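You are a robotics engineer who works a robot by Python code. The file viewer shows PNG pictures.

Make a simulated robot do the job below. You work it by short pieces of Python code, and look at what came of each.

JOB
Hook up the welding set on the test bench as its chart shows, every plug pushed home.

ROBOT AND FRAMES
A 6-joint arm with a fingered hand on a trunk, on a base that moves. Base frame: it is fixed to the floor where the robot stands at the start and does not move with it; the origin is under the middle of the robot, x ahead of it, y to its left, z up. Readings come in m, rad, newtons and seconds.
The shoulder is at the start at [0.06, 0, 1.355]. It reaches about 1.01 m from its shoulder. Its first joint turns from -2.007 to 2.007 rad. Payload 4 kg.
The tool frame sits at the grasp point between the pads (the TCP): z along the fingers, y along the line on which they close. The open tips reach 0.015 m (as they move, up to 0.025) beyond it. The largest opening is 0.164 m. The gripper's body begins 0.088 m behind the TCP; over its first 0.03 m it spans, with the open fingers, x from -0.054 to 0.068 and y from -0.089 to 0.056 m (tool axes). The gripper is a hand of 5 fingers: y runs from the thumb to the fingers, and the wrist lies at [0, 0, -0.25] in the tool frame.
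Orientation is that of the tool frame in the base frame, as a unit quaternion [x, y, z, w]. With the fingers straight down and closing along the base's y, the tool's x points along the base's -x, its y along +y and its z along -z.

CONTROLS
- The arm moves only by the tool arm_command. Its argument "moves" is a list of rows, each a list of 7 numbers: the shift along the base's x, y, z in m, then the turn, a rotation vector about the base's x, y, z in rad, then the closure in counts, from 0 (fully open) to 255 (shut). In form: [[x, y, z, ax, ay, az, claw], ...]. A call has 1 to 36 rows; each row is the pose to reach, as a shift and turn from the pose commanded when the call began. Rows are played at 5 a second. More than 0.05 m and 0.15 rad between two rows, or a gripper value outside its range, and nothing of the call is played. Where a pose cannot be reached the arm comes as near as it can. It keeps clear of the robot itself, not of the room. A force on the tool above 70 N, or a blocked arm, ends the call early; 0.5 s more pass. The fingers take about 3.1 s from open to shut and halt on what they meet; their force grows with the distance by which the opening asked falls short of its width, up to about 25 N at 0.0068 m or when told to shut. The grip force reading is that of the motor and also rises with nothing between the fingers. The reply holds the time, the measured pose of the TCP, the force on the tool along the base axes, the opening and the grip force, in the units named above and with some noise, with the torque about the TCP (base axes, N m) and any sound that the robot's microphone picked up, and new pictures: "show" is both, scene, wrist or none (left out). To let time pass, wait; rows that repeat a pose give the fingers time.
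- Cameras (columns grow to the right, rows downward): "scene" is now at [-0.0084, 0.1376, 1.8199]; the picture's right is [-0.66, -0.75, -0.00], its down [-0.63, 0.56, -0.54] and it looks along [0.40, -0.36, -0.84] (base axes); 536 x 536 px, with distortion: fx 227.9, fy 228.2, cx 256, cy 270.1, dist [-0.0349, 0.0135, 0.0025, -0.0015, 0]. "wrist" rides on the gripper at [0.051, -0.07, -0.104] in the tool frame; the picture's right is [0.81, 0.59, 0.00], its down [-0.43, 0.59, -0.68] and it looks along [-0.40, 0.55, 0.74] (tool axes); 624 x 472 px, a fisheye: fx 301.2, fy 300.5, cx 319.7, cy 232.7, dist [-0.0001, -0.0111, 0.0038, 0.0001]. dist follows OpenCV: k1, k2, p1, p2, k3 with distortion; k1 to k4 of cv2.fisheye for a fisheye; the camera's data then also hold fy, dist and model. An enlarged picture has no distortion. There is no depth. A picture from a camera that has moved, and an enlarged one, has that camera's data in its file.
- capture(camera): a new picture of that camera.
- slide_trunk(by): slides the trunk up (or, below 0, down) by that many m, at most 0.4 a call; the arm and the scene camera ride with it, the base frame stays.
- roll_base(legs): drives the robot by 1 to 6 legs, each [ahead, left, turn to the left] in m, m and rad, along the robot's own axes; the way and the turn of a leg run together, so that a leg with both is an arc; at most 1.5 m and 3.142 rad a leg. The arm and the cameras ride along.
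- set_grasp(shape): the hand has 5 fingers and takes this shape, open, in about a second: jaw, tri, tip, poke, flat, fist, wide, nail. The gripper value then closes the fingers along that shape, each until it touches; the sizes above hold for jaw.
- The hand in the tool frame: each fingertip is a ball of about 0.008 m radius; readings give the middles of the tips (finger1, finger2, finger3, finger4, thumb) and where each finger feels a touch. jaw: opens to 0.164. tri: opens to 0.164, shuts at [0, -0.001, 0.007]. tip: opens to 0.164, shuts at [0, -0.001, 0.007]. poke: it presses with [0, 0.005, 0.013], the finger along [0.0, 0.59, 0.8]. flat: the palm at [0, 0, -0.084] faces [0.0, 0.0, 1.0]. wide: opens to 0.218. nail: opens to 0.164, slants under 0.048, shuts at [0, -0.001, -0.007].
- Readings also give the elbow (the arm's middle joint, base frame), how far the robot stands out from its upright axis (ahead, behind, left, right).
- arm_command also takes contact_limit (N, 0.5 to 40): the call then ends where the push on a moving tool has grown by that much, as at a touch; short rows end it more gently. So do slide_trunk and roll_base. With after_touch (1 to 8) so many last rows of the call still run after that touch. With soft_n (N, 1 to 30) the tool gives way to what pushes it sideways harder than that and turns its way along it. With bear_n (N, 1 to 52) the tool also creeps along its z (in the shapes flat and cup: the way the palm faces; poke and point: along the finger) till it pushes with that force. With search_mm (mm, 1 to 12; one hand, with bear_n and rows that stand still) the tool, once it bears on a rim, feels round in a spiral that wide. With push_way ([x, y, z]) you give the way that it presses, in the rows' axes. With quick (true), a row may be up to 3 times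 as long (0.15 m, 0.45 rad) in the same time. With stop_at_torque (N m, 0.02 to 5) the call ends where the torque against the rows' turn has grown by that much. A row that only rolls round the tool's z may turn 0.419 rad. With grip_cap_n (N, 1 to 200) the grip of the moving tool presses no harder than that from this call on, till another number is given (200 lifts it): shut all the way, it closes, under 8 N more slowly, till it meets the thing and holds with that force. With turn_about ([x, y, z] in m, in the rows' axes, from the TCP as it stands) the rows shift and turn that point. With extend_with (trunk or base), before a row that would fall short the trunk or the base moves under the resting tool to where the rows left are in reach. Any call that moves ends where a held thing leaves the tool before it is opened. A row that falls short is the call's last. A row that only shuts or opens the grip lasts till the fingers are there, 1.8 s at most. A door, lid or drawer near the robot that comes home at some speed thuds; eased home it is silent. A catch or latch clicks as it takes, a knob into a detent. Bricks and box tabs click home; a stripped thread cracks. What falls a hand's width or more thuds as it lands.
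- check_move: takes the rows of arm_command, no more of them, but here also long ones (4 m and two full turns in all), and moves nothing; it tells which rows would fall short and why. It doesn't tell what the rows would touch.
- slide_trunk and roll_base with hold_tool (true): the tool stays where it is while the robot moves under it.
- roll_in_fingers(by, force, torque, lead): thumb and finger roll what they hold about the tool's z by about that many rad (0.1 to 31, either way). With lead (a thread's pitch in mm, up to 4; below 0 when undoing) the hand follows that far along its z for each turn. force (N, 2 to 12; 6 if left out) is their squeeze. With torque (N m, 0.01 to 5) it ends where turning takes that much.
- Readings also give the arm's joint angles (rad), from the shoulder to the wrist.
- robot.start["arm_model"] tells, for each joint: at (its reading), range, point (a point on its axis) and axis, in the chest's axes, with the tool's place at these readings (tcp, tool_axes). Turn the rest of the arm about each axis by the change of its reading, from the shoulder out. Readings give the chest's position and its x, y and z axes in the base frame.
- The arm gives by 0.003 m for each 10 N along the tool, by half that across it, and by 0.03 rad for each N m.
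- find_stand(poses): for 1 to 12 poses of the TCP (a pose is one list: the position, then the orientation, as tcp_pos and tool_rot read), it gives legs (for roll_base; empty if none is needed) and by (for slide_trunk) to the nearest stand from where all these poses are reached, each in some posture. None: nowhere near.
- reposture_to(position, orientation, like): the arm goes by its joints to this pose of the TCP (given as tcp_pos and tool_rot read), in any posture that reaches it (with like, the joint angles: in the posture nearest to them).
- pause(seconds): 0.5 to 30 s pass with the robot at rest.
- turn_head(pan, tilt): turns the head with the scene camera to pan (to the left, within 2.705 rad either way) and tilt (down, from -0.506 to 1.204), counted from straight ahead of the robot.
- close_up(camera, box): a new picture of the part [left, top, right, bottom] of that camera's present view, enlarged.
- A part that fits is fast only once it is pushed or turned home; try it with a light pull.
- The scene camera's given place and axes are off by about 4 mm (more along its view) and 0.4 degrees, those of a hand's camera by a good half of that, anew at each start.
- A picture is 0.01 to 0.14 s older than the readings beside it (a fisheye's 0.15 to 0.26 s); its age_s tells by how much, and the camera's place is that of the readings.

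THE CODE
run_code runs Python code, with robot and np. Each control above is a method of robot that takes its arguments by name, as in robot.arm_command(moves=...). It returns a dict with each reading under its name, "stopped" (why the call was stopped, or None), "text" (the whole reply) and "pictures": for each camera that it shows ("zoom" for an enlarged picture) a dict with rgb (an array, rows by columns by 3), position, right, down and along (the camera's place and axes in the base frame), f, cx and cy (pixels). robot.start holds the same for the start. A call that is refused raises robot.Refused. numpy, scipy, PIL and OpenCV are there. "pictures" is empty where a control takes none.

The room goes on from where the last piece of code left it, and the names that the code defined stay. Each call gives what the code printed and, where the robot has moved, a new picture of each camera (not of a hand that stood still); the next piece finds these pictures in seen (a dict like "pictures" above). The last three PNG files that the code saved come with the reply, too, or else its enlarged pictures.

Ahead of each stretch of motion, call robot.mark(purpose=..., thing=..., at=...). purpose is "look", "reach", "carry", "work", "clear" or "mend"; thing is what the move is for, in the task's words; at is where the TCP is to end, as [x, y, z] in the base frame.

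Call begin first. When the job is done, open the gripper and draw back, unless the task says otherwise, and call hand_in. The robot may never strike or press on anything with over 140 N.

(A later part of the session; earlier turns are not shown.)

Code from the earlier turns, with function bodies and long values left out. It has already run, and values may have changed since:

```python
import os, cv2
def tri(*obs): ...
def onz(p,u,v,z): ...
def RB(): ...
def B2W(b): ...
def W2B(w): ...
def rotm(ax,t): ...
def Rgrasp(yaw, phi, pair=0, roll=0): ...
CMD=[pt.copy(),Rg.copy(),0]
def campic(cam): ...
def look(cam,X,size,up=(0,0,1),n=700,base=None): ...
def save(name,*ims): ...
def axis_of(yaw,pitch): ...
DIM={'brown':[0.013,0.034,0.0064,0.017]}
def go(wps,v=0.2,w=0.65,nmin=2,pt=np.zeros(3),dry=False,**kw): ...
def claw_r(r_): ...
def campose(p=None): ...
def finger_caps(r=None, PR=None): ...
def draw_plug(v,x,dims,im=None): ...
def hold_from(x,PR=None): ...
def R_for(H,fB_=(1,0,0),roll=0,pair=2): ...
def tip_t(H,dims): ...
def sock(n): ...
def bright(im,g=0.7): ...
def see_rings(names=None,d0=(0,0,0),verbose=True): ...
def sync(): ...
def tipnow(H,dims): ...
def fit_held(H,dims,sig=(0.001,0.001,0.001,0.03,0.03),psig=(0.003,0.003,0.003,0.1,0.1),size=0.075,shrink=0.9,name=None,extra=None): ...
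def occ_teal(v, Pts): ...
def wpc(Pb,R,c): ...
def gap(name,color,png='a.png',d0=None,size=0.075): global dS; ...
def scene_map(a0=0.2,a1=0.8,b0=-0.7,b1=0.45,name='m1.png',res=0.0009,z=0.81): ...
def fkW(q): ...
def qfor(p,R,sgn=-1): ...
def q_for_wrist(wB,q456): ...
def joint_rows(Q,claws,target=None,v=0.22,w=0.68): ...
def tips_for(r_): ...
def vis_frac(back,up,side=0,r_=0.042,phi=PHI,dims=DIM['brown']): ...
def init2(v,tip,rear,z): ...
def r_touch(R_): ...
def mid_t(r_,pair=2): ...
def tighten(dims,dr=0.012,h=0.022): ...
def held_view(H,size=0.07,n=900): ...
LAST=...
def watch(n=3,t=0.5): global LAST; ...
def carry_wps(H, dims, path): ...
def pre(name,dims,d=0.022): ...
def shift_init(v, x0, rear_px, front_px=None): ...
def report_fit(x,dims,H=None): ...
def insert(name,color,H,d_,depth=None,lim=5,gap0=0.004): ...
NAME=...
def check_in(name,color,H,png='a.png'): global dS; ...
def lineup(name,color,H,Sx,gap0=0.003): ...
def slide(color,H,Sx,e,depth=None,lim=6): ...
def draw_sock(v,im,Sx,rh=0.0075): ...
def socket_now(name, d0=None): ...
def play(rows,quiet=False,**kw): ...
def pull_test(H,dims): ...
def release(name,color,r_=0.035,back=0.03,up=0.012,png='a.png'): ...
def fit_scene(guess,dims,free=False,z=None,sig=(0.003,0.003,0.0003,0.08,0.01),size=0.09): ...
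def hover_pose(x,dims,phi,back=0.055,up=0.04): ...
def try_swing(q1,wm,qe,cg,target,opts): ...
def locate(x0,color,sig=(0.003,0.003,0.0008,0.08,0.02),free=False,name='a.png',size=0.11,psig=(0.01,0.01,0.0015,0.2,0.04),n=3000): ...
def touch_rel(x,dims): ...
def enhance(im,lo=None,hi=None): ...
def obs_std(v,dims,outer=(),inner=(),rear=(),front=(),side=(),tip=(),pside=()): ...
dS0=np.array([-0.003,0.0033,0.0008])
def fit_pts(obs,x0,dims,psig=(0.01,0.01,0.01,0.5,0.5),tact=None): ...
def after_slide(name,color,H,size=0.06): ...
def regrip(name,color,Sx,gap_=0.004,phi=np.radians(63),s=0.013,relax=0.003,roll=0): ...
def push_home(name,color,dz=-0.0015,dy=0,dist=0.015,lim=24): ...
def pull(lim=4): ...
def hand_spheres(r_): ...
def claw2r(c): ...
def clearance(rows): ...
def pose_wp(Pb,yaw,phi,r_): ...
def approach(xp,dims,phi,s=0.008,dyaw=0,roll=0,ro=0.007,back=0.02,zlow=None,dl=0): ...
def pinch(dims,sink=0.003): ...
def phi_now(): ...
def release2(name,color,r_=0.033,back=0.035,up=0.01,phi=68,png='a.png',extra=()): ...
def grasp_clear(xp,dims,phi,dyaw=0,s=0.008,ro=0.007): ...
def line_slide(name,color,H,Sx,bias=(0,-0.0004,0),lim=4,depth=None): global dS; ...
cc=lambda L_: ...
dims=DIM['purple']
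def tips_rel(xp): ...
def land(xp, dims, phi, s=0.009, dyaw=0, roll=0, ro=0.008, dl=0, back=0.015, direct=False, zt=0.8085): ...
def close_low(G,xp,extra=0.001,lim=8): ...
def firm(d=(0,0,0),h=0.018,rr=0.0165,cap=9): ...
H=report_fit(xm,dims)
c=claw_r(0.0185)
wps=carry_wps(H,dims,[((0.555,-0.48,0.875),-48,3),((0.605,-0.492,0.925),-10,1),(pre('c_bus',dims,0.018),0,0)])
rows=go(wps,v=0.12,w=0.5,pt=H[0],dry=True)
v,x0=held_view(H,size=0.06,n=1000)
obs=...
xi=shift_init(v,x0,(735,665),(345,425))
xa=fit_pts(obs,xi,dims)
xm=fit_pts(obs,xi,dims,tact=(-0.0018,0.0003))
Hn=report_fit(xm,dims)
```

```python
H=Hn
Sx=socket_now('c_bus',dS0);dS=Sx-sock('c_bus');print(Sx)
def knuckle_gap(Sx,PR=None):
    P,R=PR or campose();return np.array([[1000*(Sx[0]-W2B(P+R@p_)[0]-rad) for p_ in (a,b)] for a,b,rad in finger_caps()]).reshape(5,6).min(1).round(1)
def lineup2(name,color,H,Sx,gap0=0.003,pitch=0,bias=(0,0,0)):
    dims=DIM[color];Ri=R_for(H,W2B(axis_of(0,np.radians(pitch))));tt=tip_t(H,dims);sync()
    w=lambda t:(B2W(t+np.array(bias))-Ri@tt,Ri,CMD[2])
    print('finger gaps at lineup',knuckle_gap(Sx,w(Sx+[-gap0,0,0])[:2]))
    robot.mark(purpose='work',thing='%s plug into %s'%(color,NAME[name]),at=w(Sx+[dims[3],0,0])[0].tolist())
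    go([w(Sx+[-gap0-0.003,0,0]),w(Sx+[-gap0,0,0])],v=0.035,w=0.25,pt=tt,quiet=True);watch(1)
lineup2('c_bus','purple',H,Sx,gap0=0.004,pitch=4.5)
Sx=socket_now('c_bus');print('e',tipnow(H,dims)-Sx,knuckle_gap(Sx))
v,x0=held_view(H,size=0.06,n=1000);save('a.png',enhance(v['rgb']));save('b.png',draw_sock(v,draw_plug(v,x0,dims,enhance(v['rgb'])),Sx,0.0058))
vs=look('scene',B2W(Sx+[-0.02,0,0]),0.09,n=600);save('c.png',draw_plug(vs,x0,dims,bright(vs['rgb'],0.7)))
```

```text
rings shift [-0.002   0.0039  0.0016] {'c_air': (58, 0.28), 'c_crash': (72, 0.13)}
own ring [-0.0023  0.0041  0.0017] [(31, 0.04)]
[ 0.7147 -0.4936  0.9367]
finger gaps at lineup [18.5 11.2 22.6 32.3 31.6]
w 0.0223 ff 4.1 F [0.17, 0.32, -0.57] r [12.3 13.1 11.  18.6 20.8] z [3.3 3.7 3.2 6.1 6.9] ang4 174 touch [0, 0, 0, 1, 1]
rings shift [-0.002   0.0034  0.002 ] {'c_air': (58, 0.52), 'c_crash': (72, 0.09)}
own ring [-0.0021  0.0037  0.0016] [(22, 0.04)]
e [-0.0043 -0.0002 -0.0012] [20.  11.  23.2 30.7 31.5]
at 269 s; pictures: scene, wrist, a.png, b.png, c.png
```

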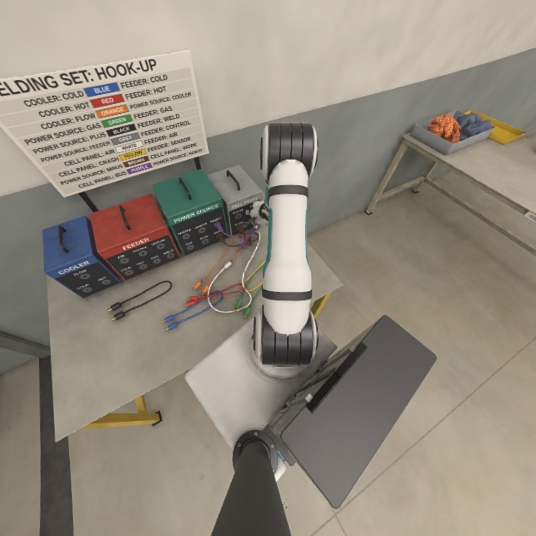

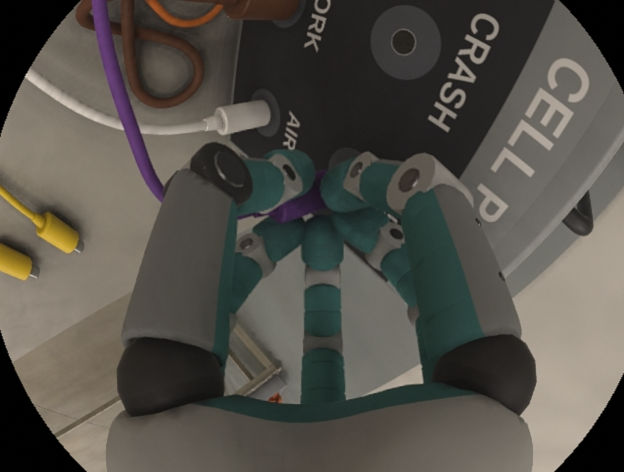

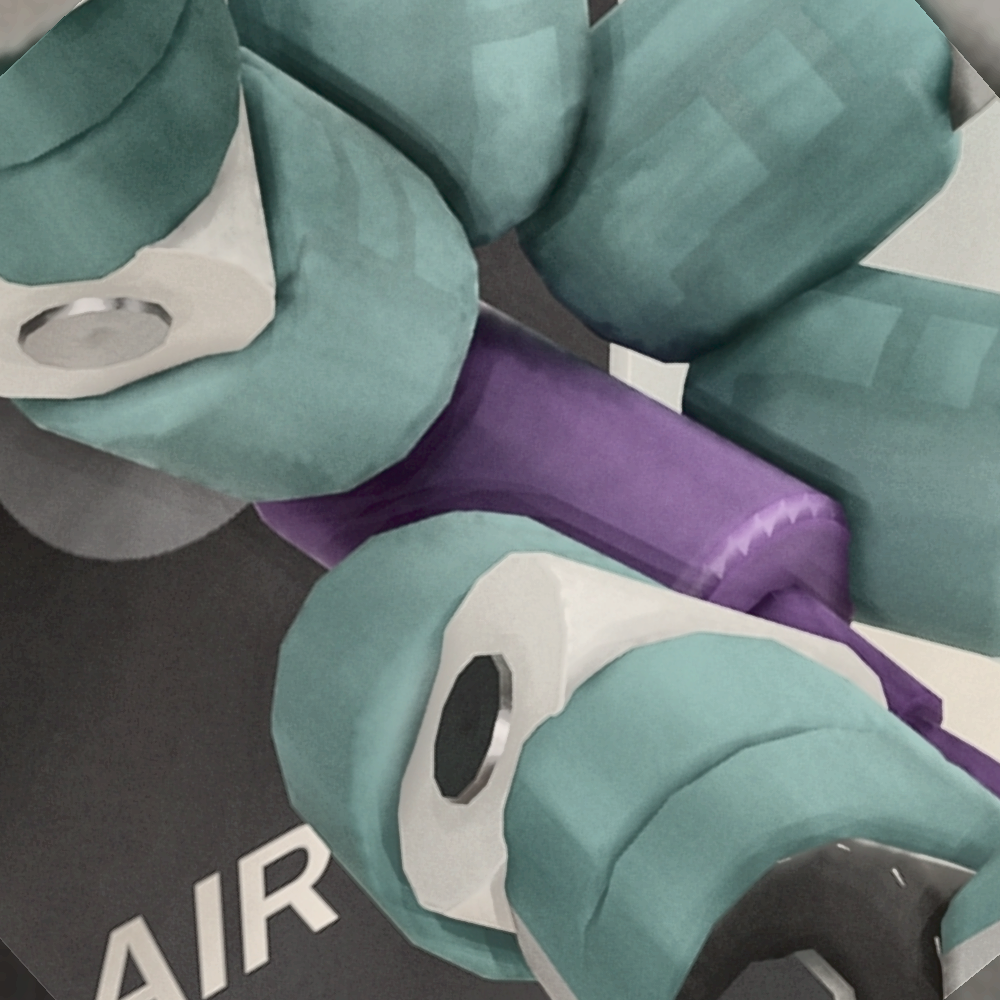

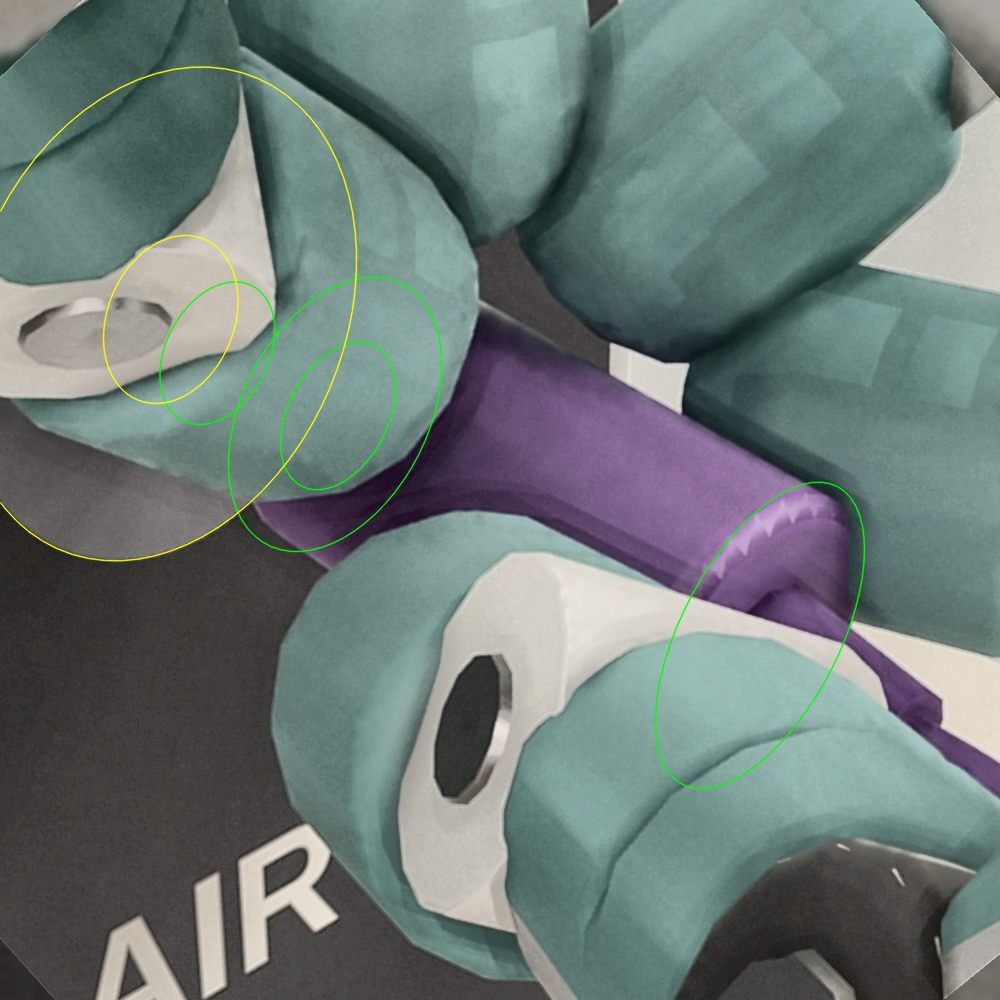

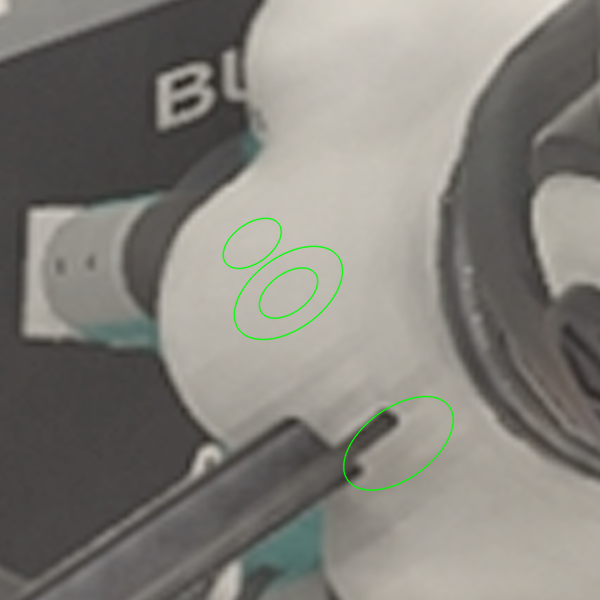

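```python
def snap(v,pts,normals,w=7):
    F=cv2.GaussianBlur(cv2.cvtColor(v['rgb'],cv2.COLOR_RGB2Lab).astype(np.float32),(0,0),1.2);out=[]
    from scipy.ndimage import map_coordinates as mc
    if np.ndim(normals)==1:normals=[normals]*len(pts)
    for p,n in zip(pts,normals):
        n=np.array(n,float);n/=np.linalg.norm(n);t=np.array([-n[1],n[0]]);s=np.arange(-w,w+0.01,0.25)
        G=np.array(p)+s[:,None,None]*n+np.arange(-4,5)[None,:,None]*t
        pr=np.stack([mc(F[...,c],[G[...,1],G[...,0]],order=1).mean(1) for c in range(3)],-1)*[0.6,1.5,1.5]
        g=np.linalg.norm(np.gradient(pr,axis=0),axis=1);out.append(tuple(np.array(p)+s[np.argmax(g)]*n))
    return out
st=snap(v,[(490,307),(545,337),(630,384),(665,404),(740,448),(790,478)],(0.5,-0.87));sb=snap(v,[(293,542),(320,562)],(-0.58,0.81))
fr=snap(v,[(256,507),(262,520),(273,530)],[(-0.93,0.35),(-0.8,0.6),(-0.65,0.75)]);re=snap(v,[(815,490),(838,503),(848,530),(850,570),(852,605)],[(0.2,-1),(0.7,-0.7),(1,-0.2),(1,0),(1,0)])
print(np.round(st,1),np.round(sb,1),np.round(fr,1),np.round(re,1))
obs=obs_std(v,dims,outer=[(690,572),(715,540),(750,510),(785,493)],inner=[(708,595),(735,560),(770,532),(810,517)],rear=re[:3],front=fr,side=st+sb)
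xa=fit_pts(obs,x0,dims);report_fit(xa,dims)
xm=fit_pts(obs,x0,dims,tact=(-0.0018,0.0003));Hn=report_fit(xm,dims);touch_rel(xm,dims)
for x_ in (xa,xm):print('tip-S',x_[:3]+(dims[1]+dims[3])*W2B(axis_of(*x_[3:]))-Sx)
save('a.png',draw_plug(v,xm,dims,enhance(v['rgb'])))
```

```text
[[491.  305.3]
 [543.1 340.3]
 [629.6 384.7]
 [664.9 404.2]
 [740.7 446.7]
 [791.5 475.4]] [[291.8 543.6]
 [319.4 562.8]] [[254.6 507.5]
 [262.  520. ]
 [273.  530. ]] [[815.1 489.3]
 [838.2 502.8]
 [849.  529.8]
 [847.8 570. ]
 [853.5 605. ]]
rms 1.08 sd [0.0004 0.0007 0.0004 0.0083 0.0103]
plug [ 0.6644 -0.4929  0.9321] [-1.0169  7.1696] tips s [20.9 27.1 18.1  9.3  7.2] radial [18.2 21.  19.4 17.5 12. ] phi_eff 39
rms 1.10 sd [0.0004 0.0004 0.0003 0.0171 0.0154]
plug [ 0.6653 -0.4941  0.9314] [-0.2172  7.4126] tips s [20.3 26.3 17.2  8.4  6.6] radial [19.2 21.6 19.5 16.8 13. ] phi_eff 38
tips (s,l,u) [[20.3, 11.1, 15.7], [26.3, -0.9, 21.5], [17.2, -10.8, 16.2], [8.4, -15.7, 6.1], [6.6, 13.0, -0.0]]
touch (s,l,u) [None, None, None, [7.5, -10.8, 4.0], [6.5, 6.7, 1.3]]
tip-S [-0.0053  0.0002  0.0012]
tip-S [-0.0045 -0.0003  0.0007]
at 269 s; pictures: a.png
```

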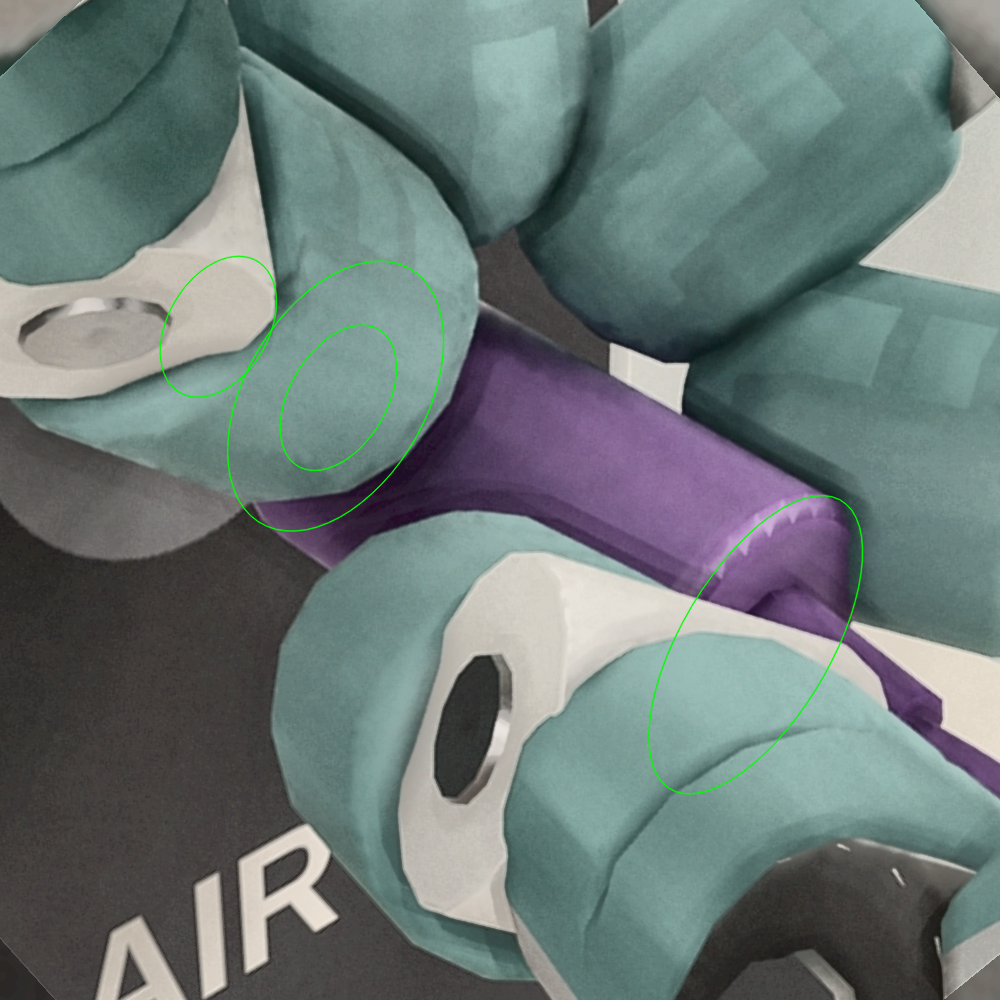

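```python
H=Hn;sync();p0=CMD[0].copy()
r=go([(p0+B2W([0.003,0,-0.001]),CMD[1],CMD[2]),(p0+B2W([0.0102,0,-0.0008]),CMD[1],CMD[2])],v=0.016,contact_limit=2.5,quiet=True)
print('F',W2B(r['wrist_force']),tipnow(H,dims)-Sx)
if r['stopped']:sync()
Sx,v=after_slide('c_bus','purple',H);print(knuckle_gap(Sx))
```

```text
STOPPED stopped in row 5: the force on the tool changed by as much as was asked; the commanded pose now lies on the row's line, as far along as the tool got
F [-0.0487  1.6272 -0.2   ] [ 0.0038 -0.0004  0.0002]
w 0.0223 ff 5.8 F [0.07, 0.54, -0.18] r [12.2 13.2 11.  18.6 21. ] z [3.2 4.3 3.2 6.1 7.8] ang4 174 touch [0, 0, 0, 1, 1]
rings shift [-0.0016  0.0045  0.0025] {'c_air': (59, 0.4), 'c_crash': (72, 0.12)}
own ring [-0.0017  0.0046  0.0022] [(20, 0.04)]
tip-S if unmoved in hand [ 0.0034 -0.0013 -0.0003]
[12.   2.8 15.4 22.8 23. ]
at 271 s; pictures: scene, wrist, a.png
```

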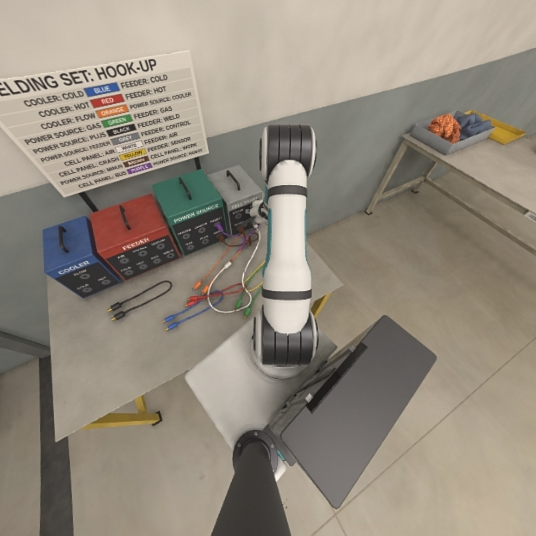

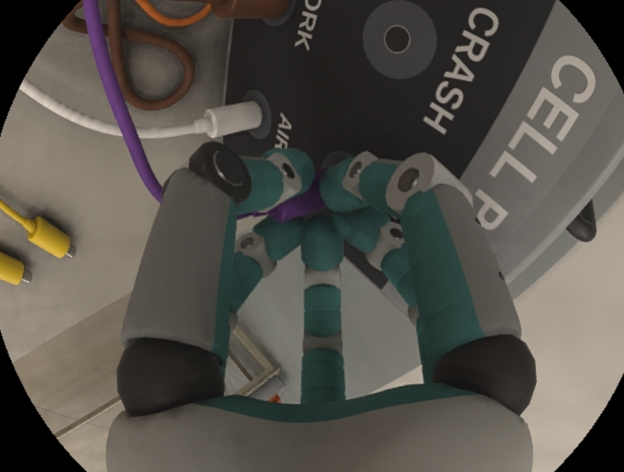

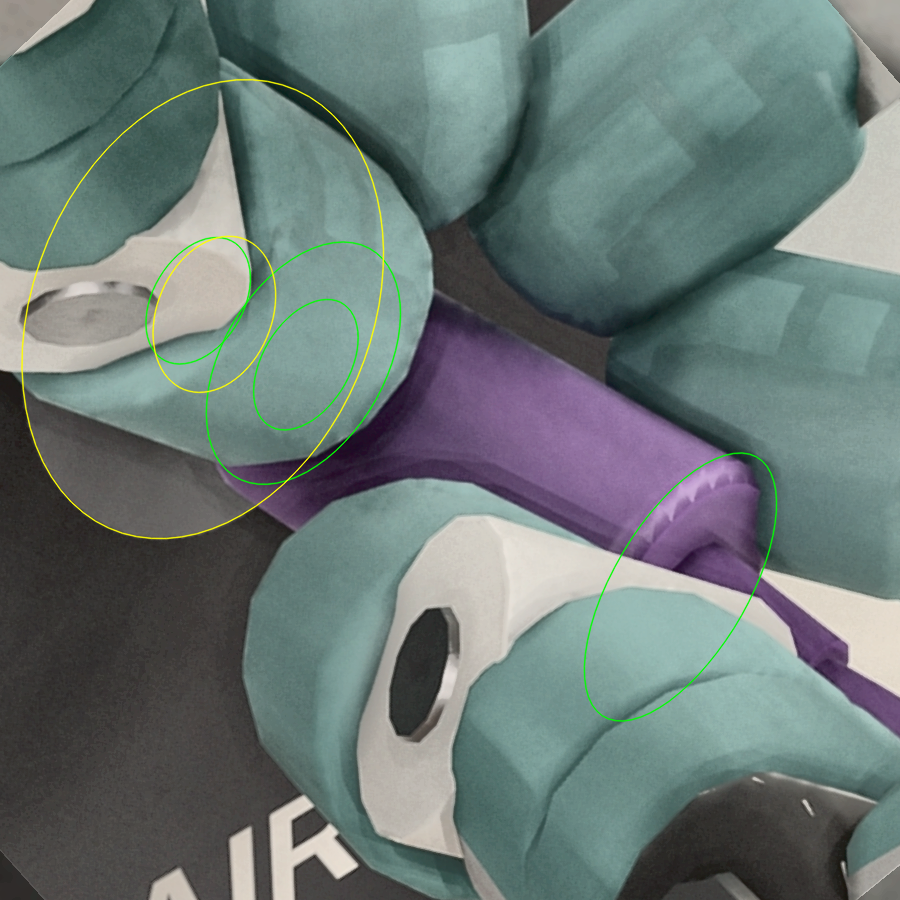

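```python
def pivot_wps(steps):
    sync();T=np.array(LAST['fingertips']);pt=0.5*(T[3]+T[4]);M=CMD[0]+CMD[1]@pt;ax=B2W([0,-1,0]);R0=CMD[1].copy();out=[]
    for d,deg,c in steps:
        R=rotm(ax,np.radians(deg))@R0;out.append((M+B2W(d)-R@pt,R,CMD[2] if c is None else c))
    return out,pt
wps,pt=pivot_wps([((0.0018,0.0003,0.0026),4,None),((0.0038,0.0005,0.005),10,None)])
r=go(wps,v=0.012,w=0.15,pt=pt,contact_limit=4,quiet=True);print('F',W2B(r['wrist_force']))
if r['stopped']:sync()
watch(1);Sx=socket_now('c_bus');print(knuckle_gap(Sx),phi_now())
xg=np.r_[Sx+[-0.039,0,0],0,0];Hg=hold_from(xg);v,x0=held_view(Hg,size=0.06,n=1000);save('a.png',draw_sock(v,draw_plug(v,x0,dims,enhance(v['rgb'])),Sx,0.0058))
```

```text
STOPPED stopped in row 7: the held thing left the tool; the commanded pose is now the measured one
F [ 0.4639 -0.7175 -0.1   ]
w 0.022 ff 0.0 F [0.14, 0.03, -0.07] r [18.5 18.3 19.3 18.  18.1] z [6.7 6.2 6.4 5.6 5.6] ang4 198 touch []
rings shift [-0.0026  0.0035  0.0017] {'c_air': (58, 0.37), 'c_crash': (72, 0.13)}
own ring [-0.0034  0.0041  0.0019] [(36, 0.04)]
[ 6.2  1.2 11.5 22.9 20.4] 53.37969311015525
at 273 s; pictures: scene, wrist, a.png
```

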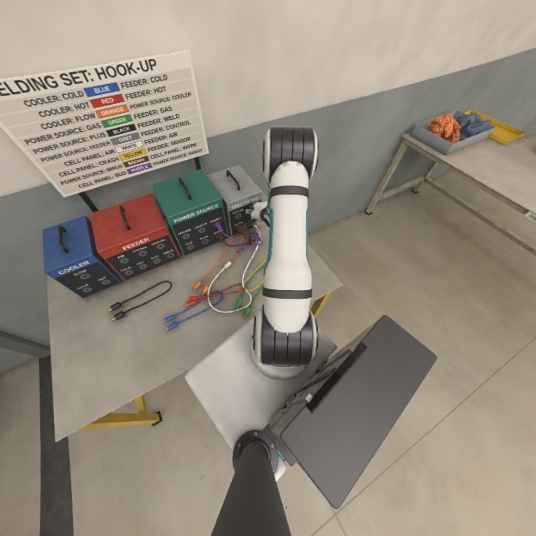

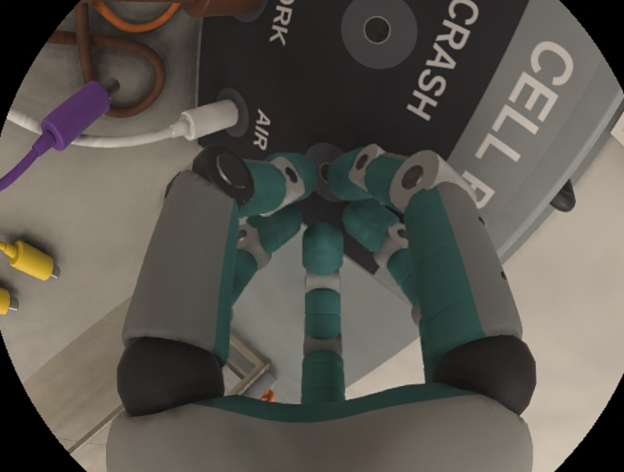

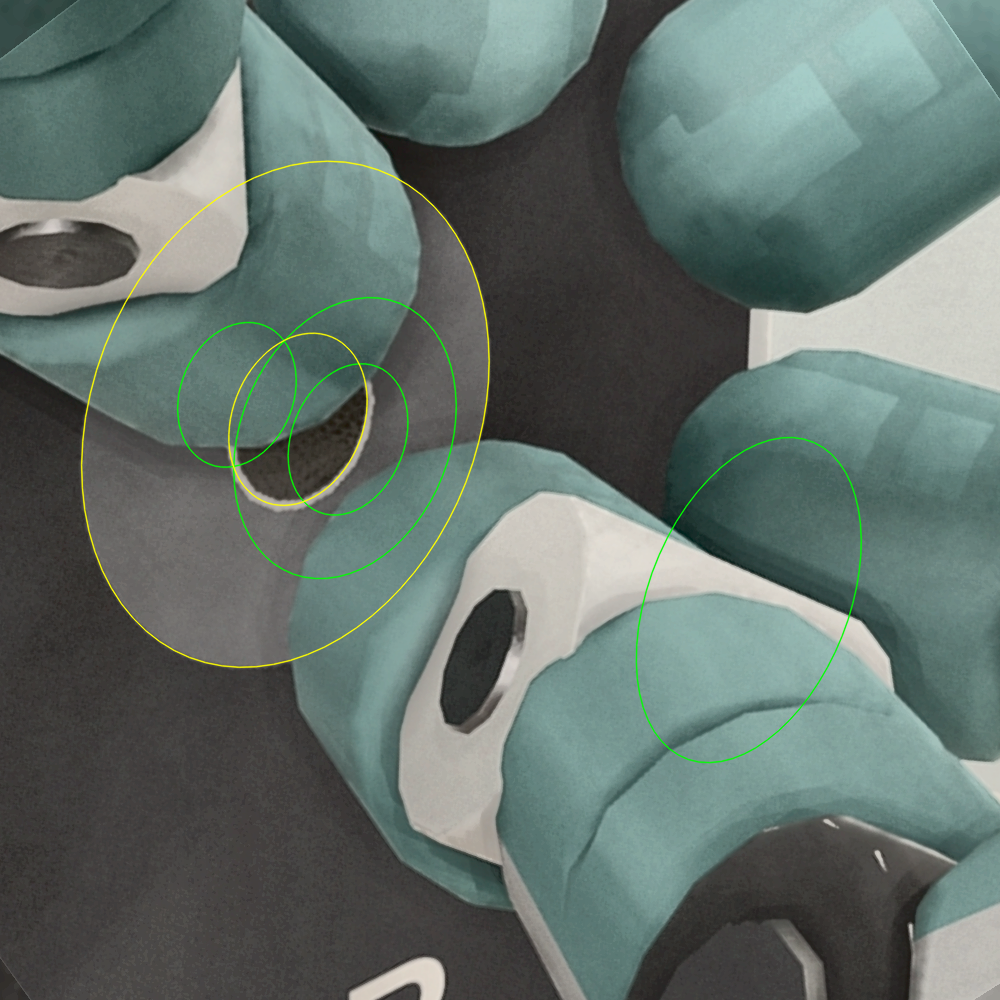

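```python
p=campic('wrist');X=onz(p,78,115,0.83);print(W2B(X))
vv=look('wrist',X,0.12,n=800);vv['tool']=campose();vv['caps']=finger_caps()
vs=look('scene',X,0.16,n=800);save('a.png',bright(vv['rgb'],0.7),bright(vs['rgb'],0.7))
L=scene_map(0.3,0.8,-0.7,0.0,res=0.0006)
```

```text
[ 0.6235 -0.4717  0.83  ]
at 273 s; pictures: a.png, m1.png
```

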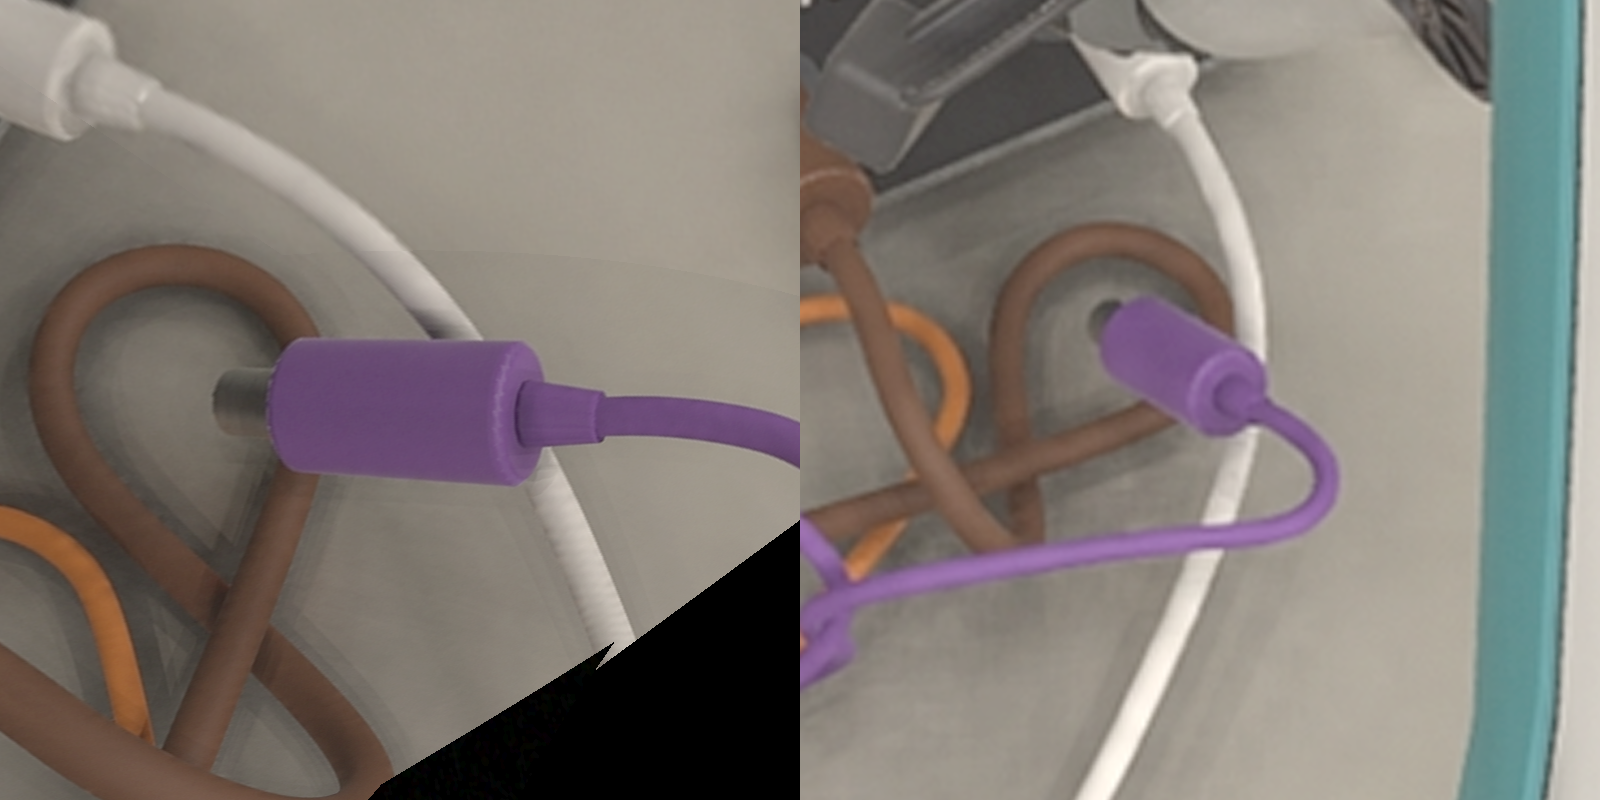

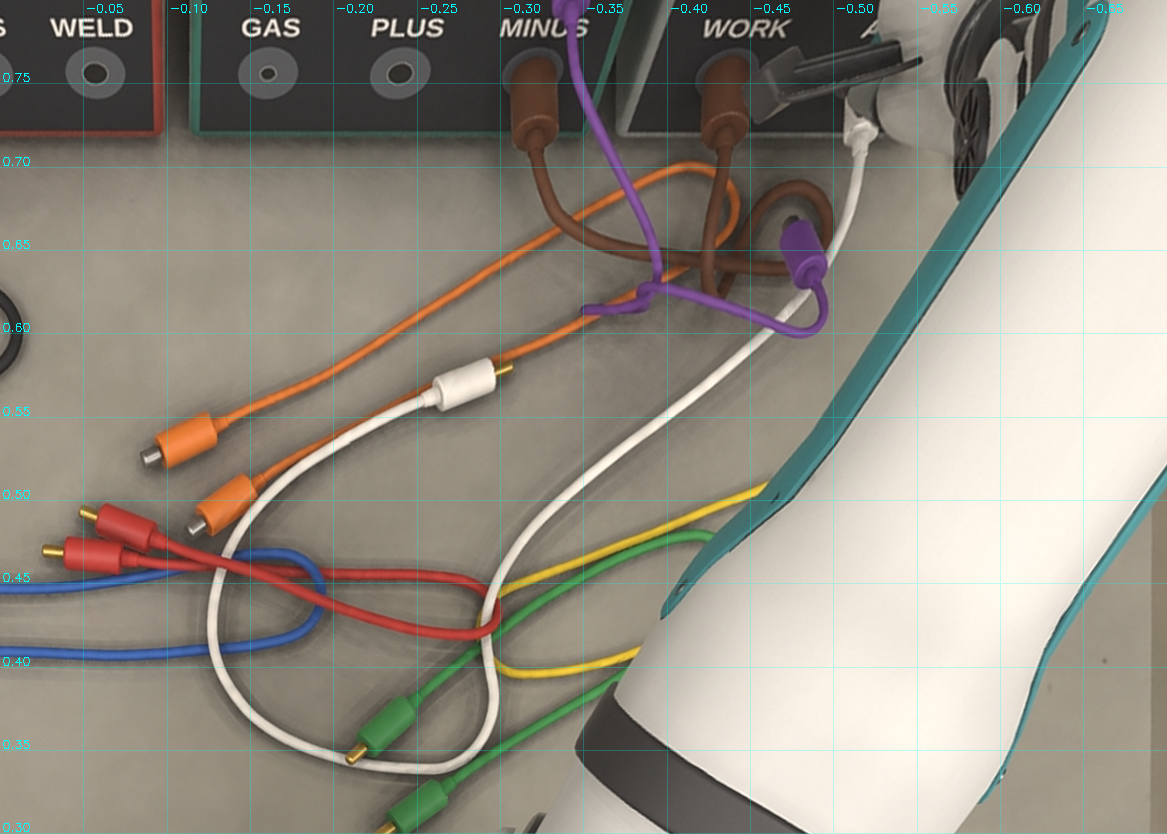

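```python
obs=obs_std(vv,dims,front=[(290,341),(275,365),(268,400),(273,445),(290,469)],side=[(320,338),(420,339),(500,340),(330,472),(420,478),(495,485)],tip=[(225,371),(213,400),(222,430)],pside=[(250,367),(250,436)],rear=[(532,352),(541,380),(540,450),(528,475)],outer=[(497,370),(488,410),(492,455)])
best=None
for pit in (-20,-35,-50):
    xi=shift_init(vv,np.r_[0.612,-0.475,0.84,np.radians(10),np.radians(pit)],(517,412))
    xa=fit_pts(obs,xi,dims,psig=(0.03,0.03,0.03,0.5,0.5));print(xa[:3],np.degrees(xa[3:]),'tip',xa[:3]+0.0455*W2B(axis_of(*xa[3:])))
rearS=tri((vv,517,412),(vs,430,397));tipS=tri((vv,225,401),(vs,305,322));print(rearS,tipS)
save('a.png',draw_plug(vv,xa,dims,bright(vv['rgb'],0.7)),draw_plug(vs,xa,dims,bright(vs['rgb'],0.7)))
```

```text
rms 1.04 sd [0.0001 0.0003 0.0007 0.005  0.0084]
[ 0.6043 -0.4662  0.8513] [  6.9228 -22.23  ] tip [ 0.6461 -0.4612  0.8341]
rms 1.05 sd [0.0001 0.0003 0.0007 0.005  0.0084]
[ 0.6043 -0.4662  0.8513] [  6.9214 -22.2333] tip [ 0.6461 -0.4612  0.8341]
rms 4.77 sd [0.0002 0.0004 0.001  0.0086 0.0144]
[ 0.6052 -0.4722  0.8379] [26.5215 19.7809] tip [ 0.6435 -0.4531  0.8533]
(array([ 0.4915, -0.5857,  0.8512]), [0.001, 0.001]) (array([ 0.5327, -0.5889,  0.8359]), [0.0013, 0.0013])
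at 273 s; pictures: a.png
```

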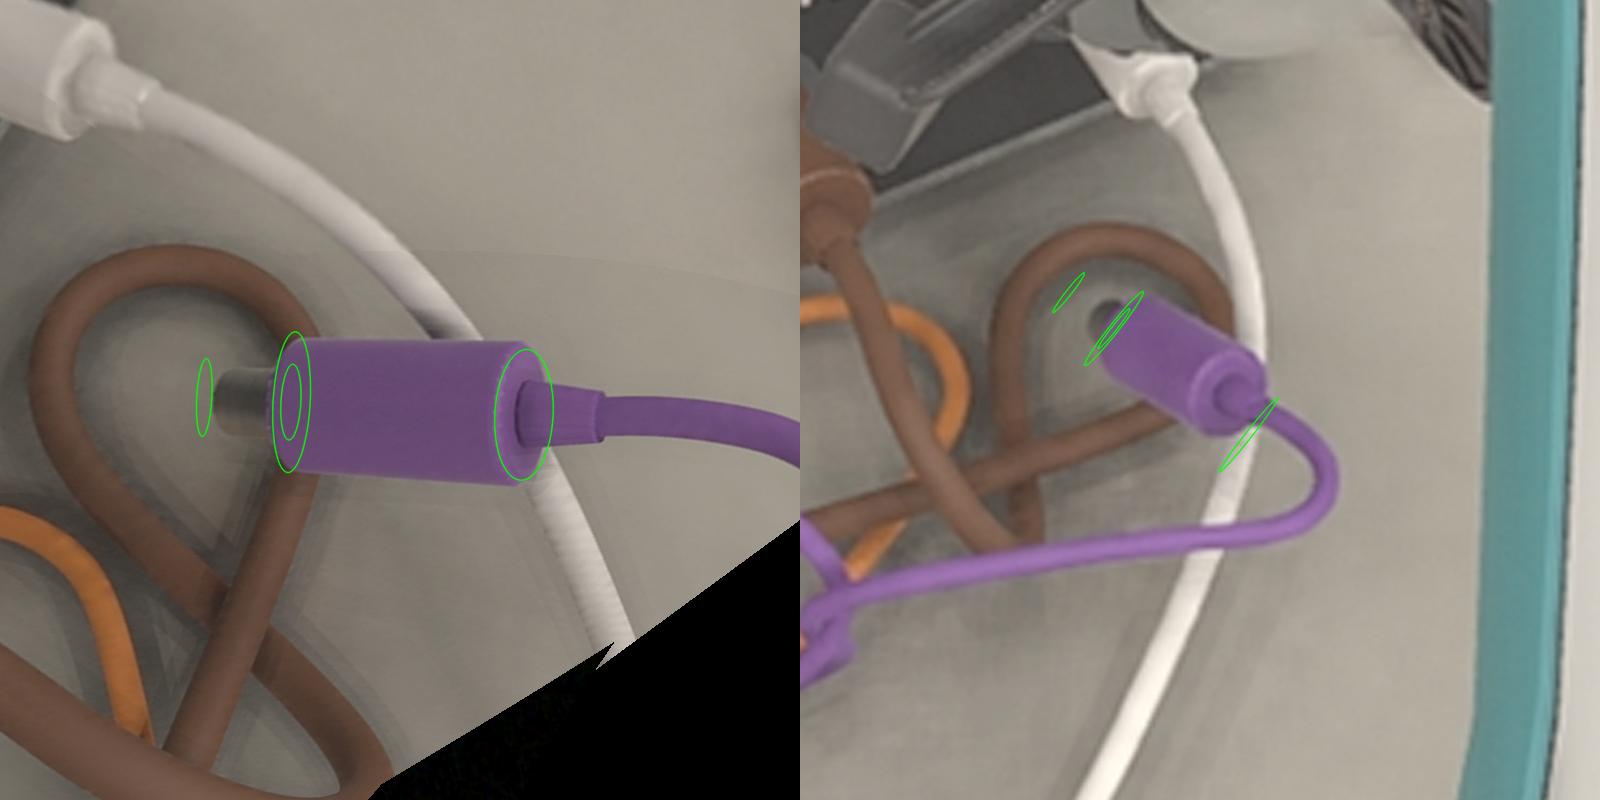

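```python
xp=fit_pts(obs,np.r_[0.6043,-0.4662,0.8513,np.radians(7),np.radians(-22)],dims,psig=(0.03,0.03,0.03,0.5,0.5))
def dense(P,n=12):
    P=np.array(P,float);return np.vstack([np.linspace(a,b,n,endpoint=False) for a,b in zip(P[:-1],P[1:])]+[P[-1:]])
def match(v1,P1,v2,P2):
    D=dense(P2);out=[]
    for p_ in P1:
        res=[tri((v1,*p_),(v2,*q_)) for q_ in D];res=[(np.linalg.norm(e),W2B(X)) for X,e in res if 0.795<X[2]<0.92]
        if res:out.append(min(res,key=lambda t:t[0]))
    return out
PC=match(vv,[(605,416),(660,413),(720,420),(770,435),(798,447)],vs,[(445,400),(460,405),(495,425),(522,460),(527,490),(510,520),(470,533),(400,540)])
WC=match(vv,[(160,110),(250,160),(340,220),(420,290),(460,335),(545,470),(580,545),(615,630)],vs,[(370,100),(380,115),(420,190),(445,270),(452,340),(440,450),(420,510),(390,590),(340,700),(295,790)])
for e,X in PC+WC:print(round(e,4),X)
for zz in (0.845,0.86):print([W2B(onz(vs,*q_,zz)).round(3).tolist() for q_ in[(527,490),(510,520),(470,533),(400,540),(300,552),(200,565),(100,585),(20,610)]])
```

```text
rms 1.04 sd [0.     0.0002 0.0006 0.005  0.0084]
0.0 [ 0.5938 -0.4829  0.824 ]
0.0 [ 0.589  -0.4628  0.8703]
0.0 [ 0.5832 -0.4611  0.8765]
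0.0 [ 0.5789 -0.4577  0.8832]
0.0 [ 0.5768 -0.4554  0.8872]
0.0003 [ 0.6738 -0.4997  0.8426]
0.0003 [ 0.6573 -0.4965  0.8423]
0.0001 [ 0.6406 -0.4919  0.841 ]
0.0 [ 0.6251 -0.4845  0.8412]
0.0001 [ 0.6171 -0.4792  0.842 ]
0.0 [ 0.5996 -0.4657  0.8368]
0.0001 [ 0.5918 -0.4575  0.8355]
0.0001 [ 0.5838 -0.4485  0.8331]
[[0.58, -0.476, 0.845], [0.576, -0.469, 0.845], [0.577, -0.461, 0.845], [0.582, -0.448, 0.845], [0.589, -0.43, 0.845], [0.595, -0.412, 0.845], [0.601, -0.393, 0.845], [0.603, -0.376, 0.845]]
[[0.57, -0.469, 0.86], [0.565, -0.462, 0.86], [0.566, -0.454, 0.86], [0.571, -0.442, 0.86], [0.578, -0.424, 0.86], [0.585, -0.406, 0.86], [0.59, -0.388, 0.86], [0.592, -0.372, 0.86]]
at 273 s; pictures: none, as the robot has not moved
```

```python
dims=DIM['black']
xA,_,i1=fit_scene((0.611,0.232,96),dims);xB,_,i2=fit_scene((0.560,0.227,98),dims);print(xA,np.degrees(xA[3]),xB,np.degrees(xB[3]));save('a.png',i1,i2)
for ph in (38,42,46):print(ph,grasp_clear(xA,dims,np.radians(ph)))
for n in ('ps_plus','f_weld'):
    R=Rgrasp(0,np.radians(63),2);print(n,qfor(B2W(sock(n)+[-0.03,0,0]),R))
L=scene_map(0.2,0.8,-0.5,0.45)
```

```text
n 73 med err mm 0.10
n 73 med err mm 0.10
[ 0.6096  0.2132  0.8129  1.6642 -0.0141] 95.34978856361344 [ 0.5593  0.2079  0.8129  1.6671 -0.0077] 95.51946537335611
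38 (array([-0.0025,  0.0278]), array([-0.2994,  1.2443,  1.2135, -2.0626, -0.69  ,  1.7541]))
42 (array([-0.0026,  0.0264]), array([-0.2772,  1.2536,  1.2274, -1.9544, -0.7264,  1.6411]))
46 (array([-0.0026,  0.0251]), array([-0.2557,  1.2675,  1.2353, -1.8606, -0.7714,  1.5429]))
ps_plus [ 0.2448  1.101   1.9864 -0.029  -1.0473  0.6305]
f_weld [-0.1764  1.118   1.8936  0.4232 -0.9822  0.569 ]
at 273 s; pictures: a.png, m1.png
```

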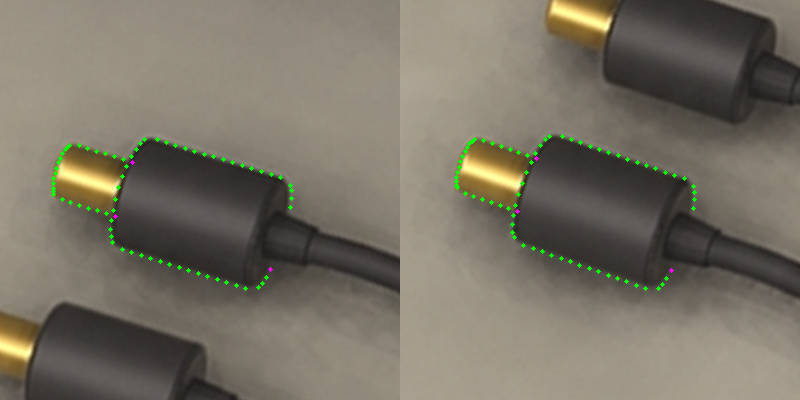

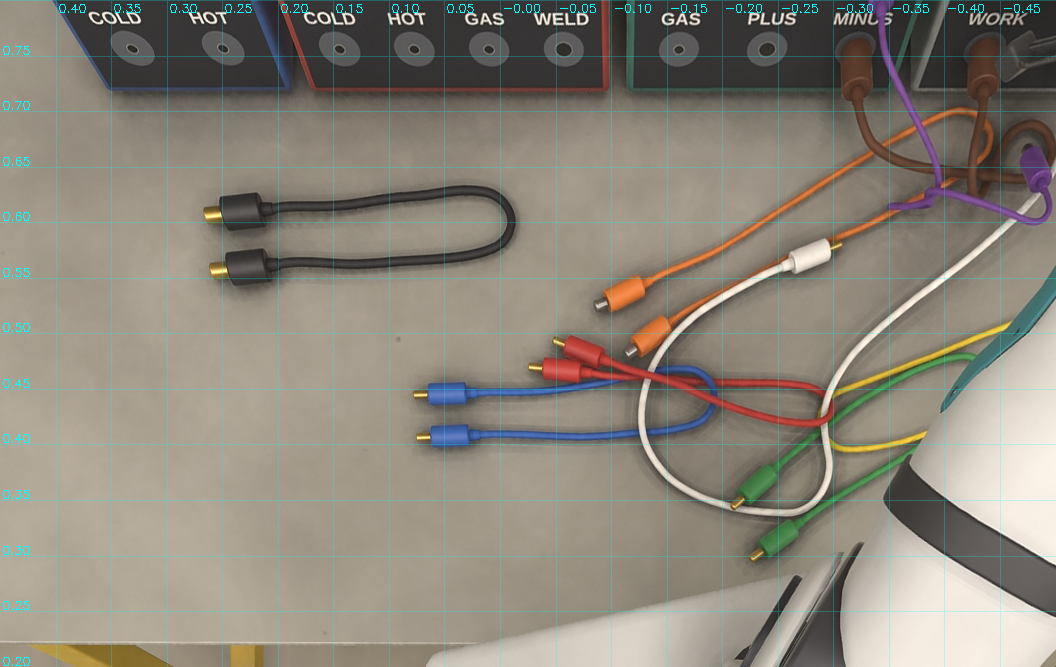

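```python
xs=xA.copy();xs[:3]+=[-0.002,0.003,0];xs[4]=0
hp=hover_pose(xs,dims,np.radians(42),back=0.05,up=0.04)
sync()
wps=[(CMD[0]+B2W([-0.045,0.003,0.012]),CMD[1],claw_r(0.024)),pose_wp((0.55,-0.28,0.955),25,50,0.04),pose_wp((0.585,0.05,0.90),78,44,0.042),hp]
rows=go(wps,v=0.26,w=0.7,dry=True);print(clearance(rows).min(0))
robot.mark(purpose='reach',thing='black plug',at=B2W(xs[:3]).tolist())
go(wps,v=0.26,w=0.7,quiet=True,grip_cap_n=200);watch(1)
xp,v=locate(xs,'black')
```

```text
rows 21 maxerr 9.210084698400955e-06 margins [1.1365 0.8408 0.1821 0.8853 0.6527 1.4096] min|q6| 0.605673095000831 end [-0.2036  1.1094  1.3888 -1.977  -0.761   1.5923]
[0.0414 0.0128]
w 0.0685 ff 0.0 F [0.04, -0.15, 0.04] r [42.5 41.7 42.1 41.7 41.8] z [7.3 7.2 6.2 6.4 5.1] ang4 199 touch []
n 59 med err mm 0.03
black [0.6093 0.2151 0.8123] [96.519   0.1934] [0.013  0.034  0.0064 0.017 ]
at 278 s; pictures: scene, wrist, a.png
```

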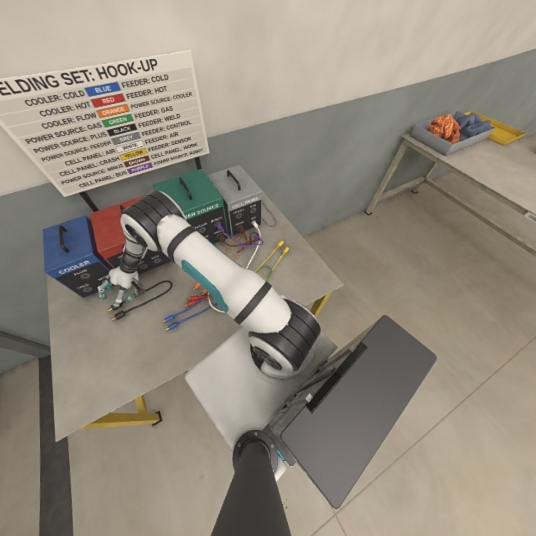

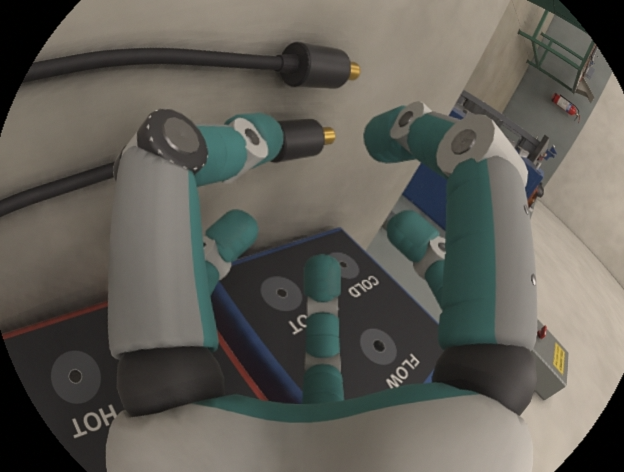

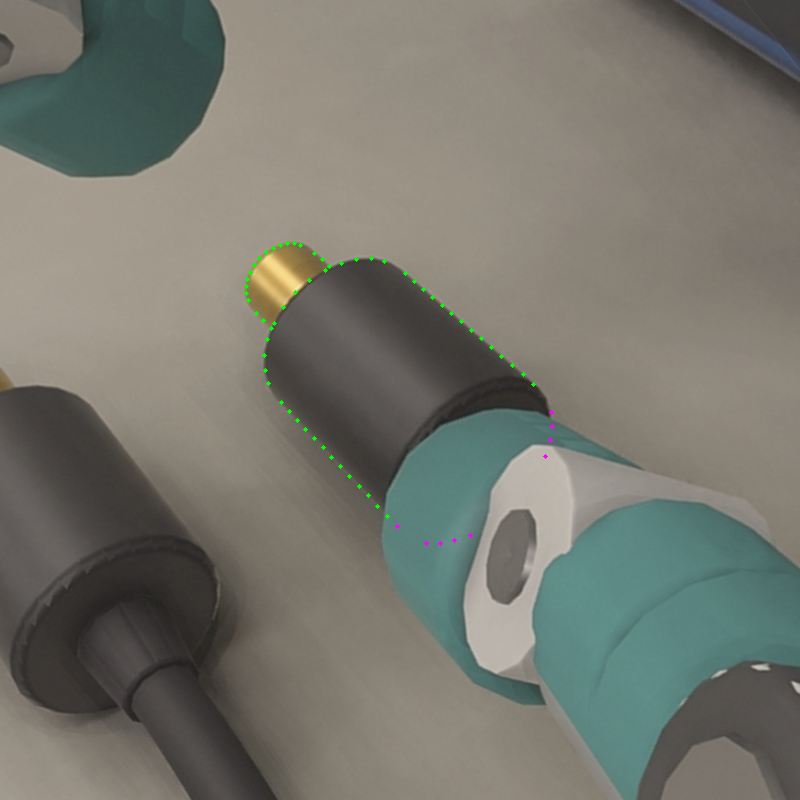

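```python
xp[4]=0
G=land(xp,dims,np.radians(42),s=0.007,ro=0.006,zt=0.806)
```

```text
STOPPED stopped in row 4: the force on the tool changed by as much as was asked; the commanded pose now lies on the row's line, as far along as the tool got
tips (s,l,z) [[-0.4, -25.5, 808.5], [-1.6, 21.8, 808.6]] r [40.3 40.7 41.5 39.8 40.5] F [0.1, 0.1, 0.0] touch z [None, None, None, None, np.float64(798.3)]
at 282 s; pictures: scene, wrist
```

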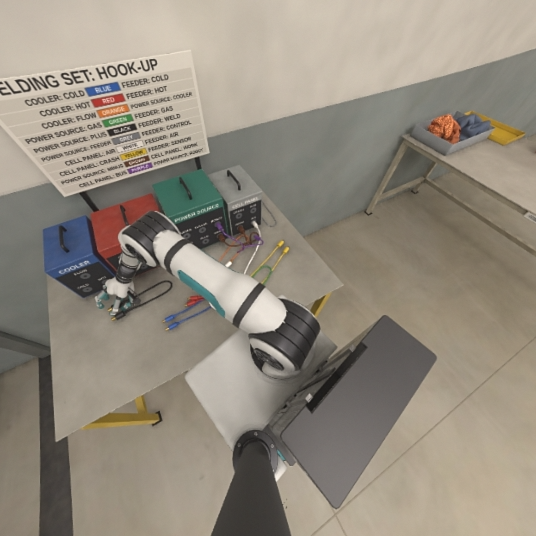

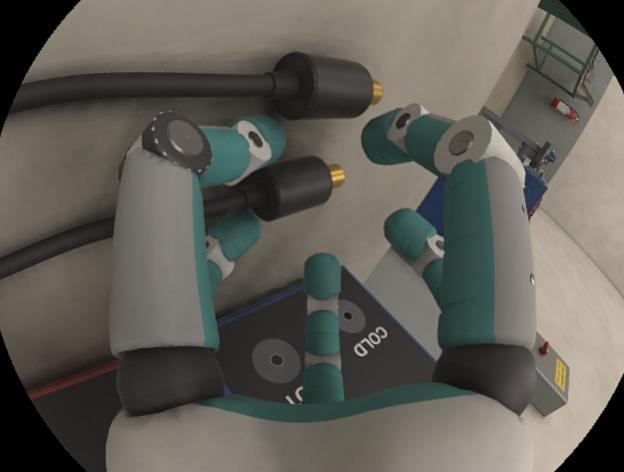

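```python
print(LAST['fingertips'],LAST['touch'])
P,R=campose();T=np.array(LAST['fingertips'][4]);tc=np.array(LAST['touch'][4]);print('touch-tip tool',tc-T,'bench',W2B(R@(tc-T)))
v=look('wrist',P+R@np.array([-0.01,-0.03,0]),0.1,n=900);save('a.png',bright(v['rgb'],0.7))
```

```text
[[0.0385, -0.012, 0.0056], [0.0242, 0.0327, 0.0072], [-0.0247, 0.0334, 0.0072], [-0.038, -0.012, 0.0074], [-0.0003, -0.0405, 0.0063]] [None, None, None, None, [-0.0049, -0.0434, 0.0156]]
touch-tip tool [-0.0046 -0.0029  0.0093] bench [ 0.0018  0.0027 -0.0103]
at 282 s; pictures: a.png
```

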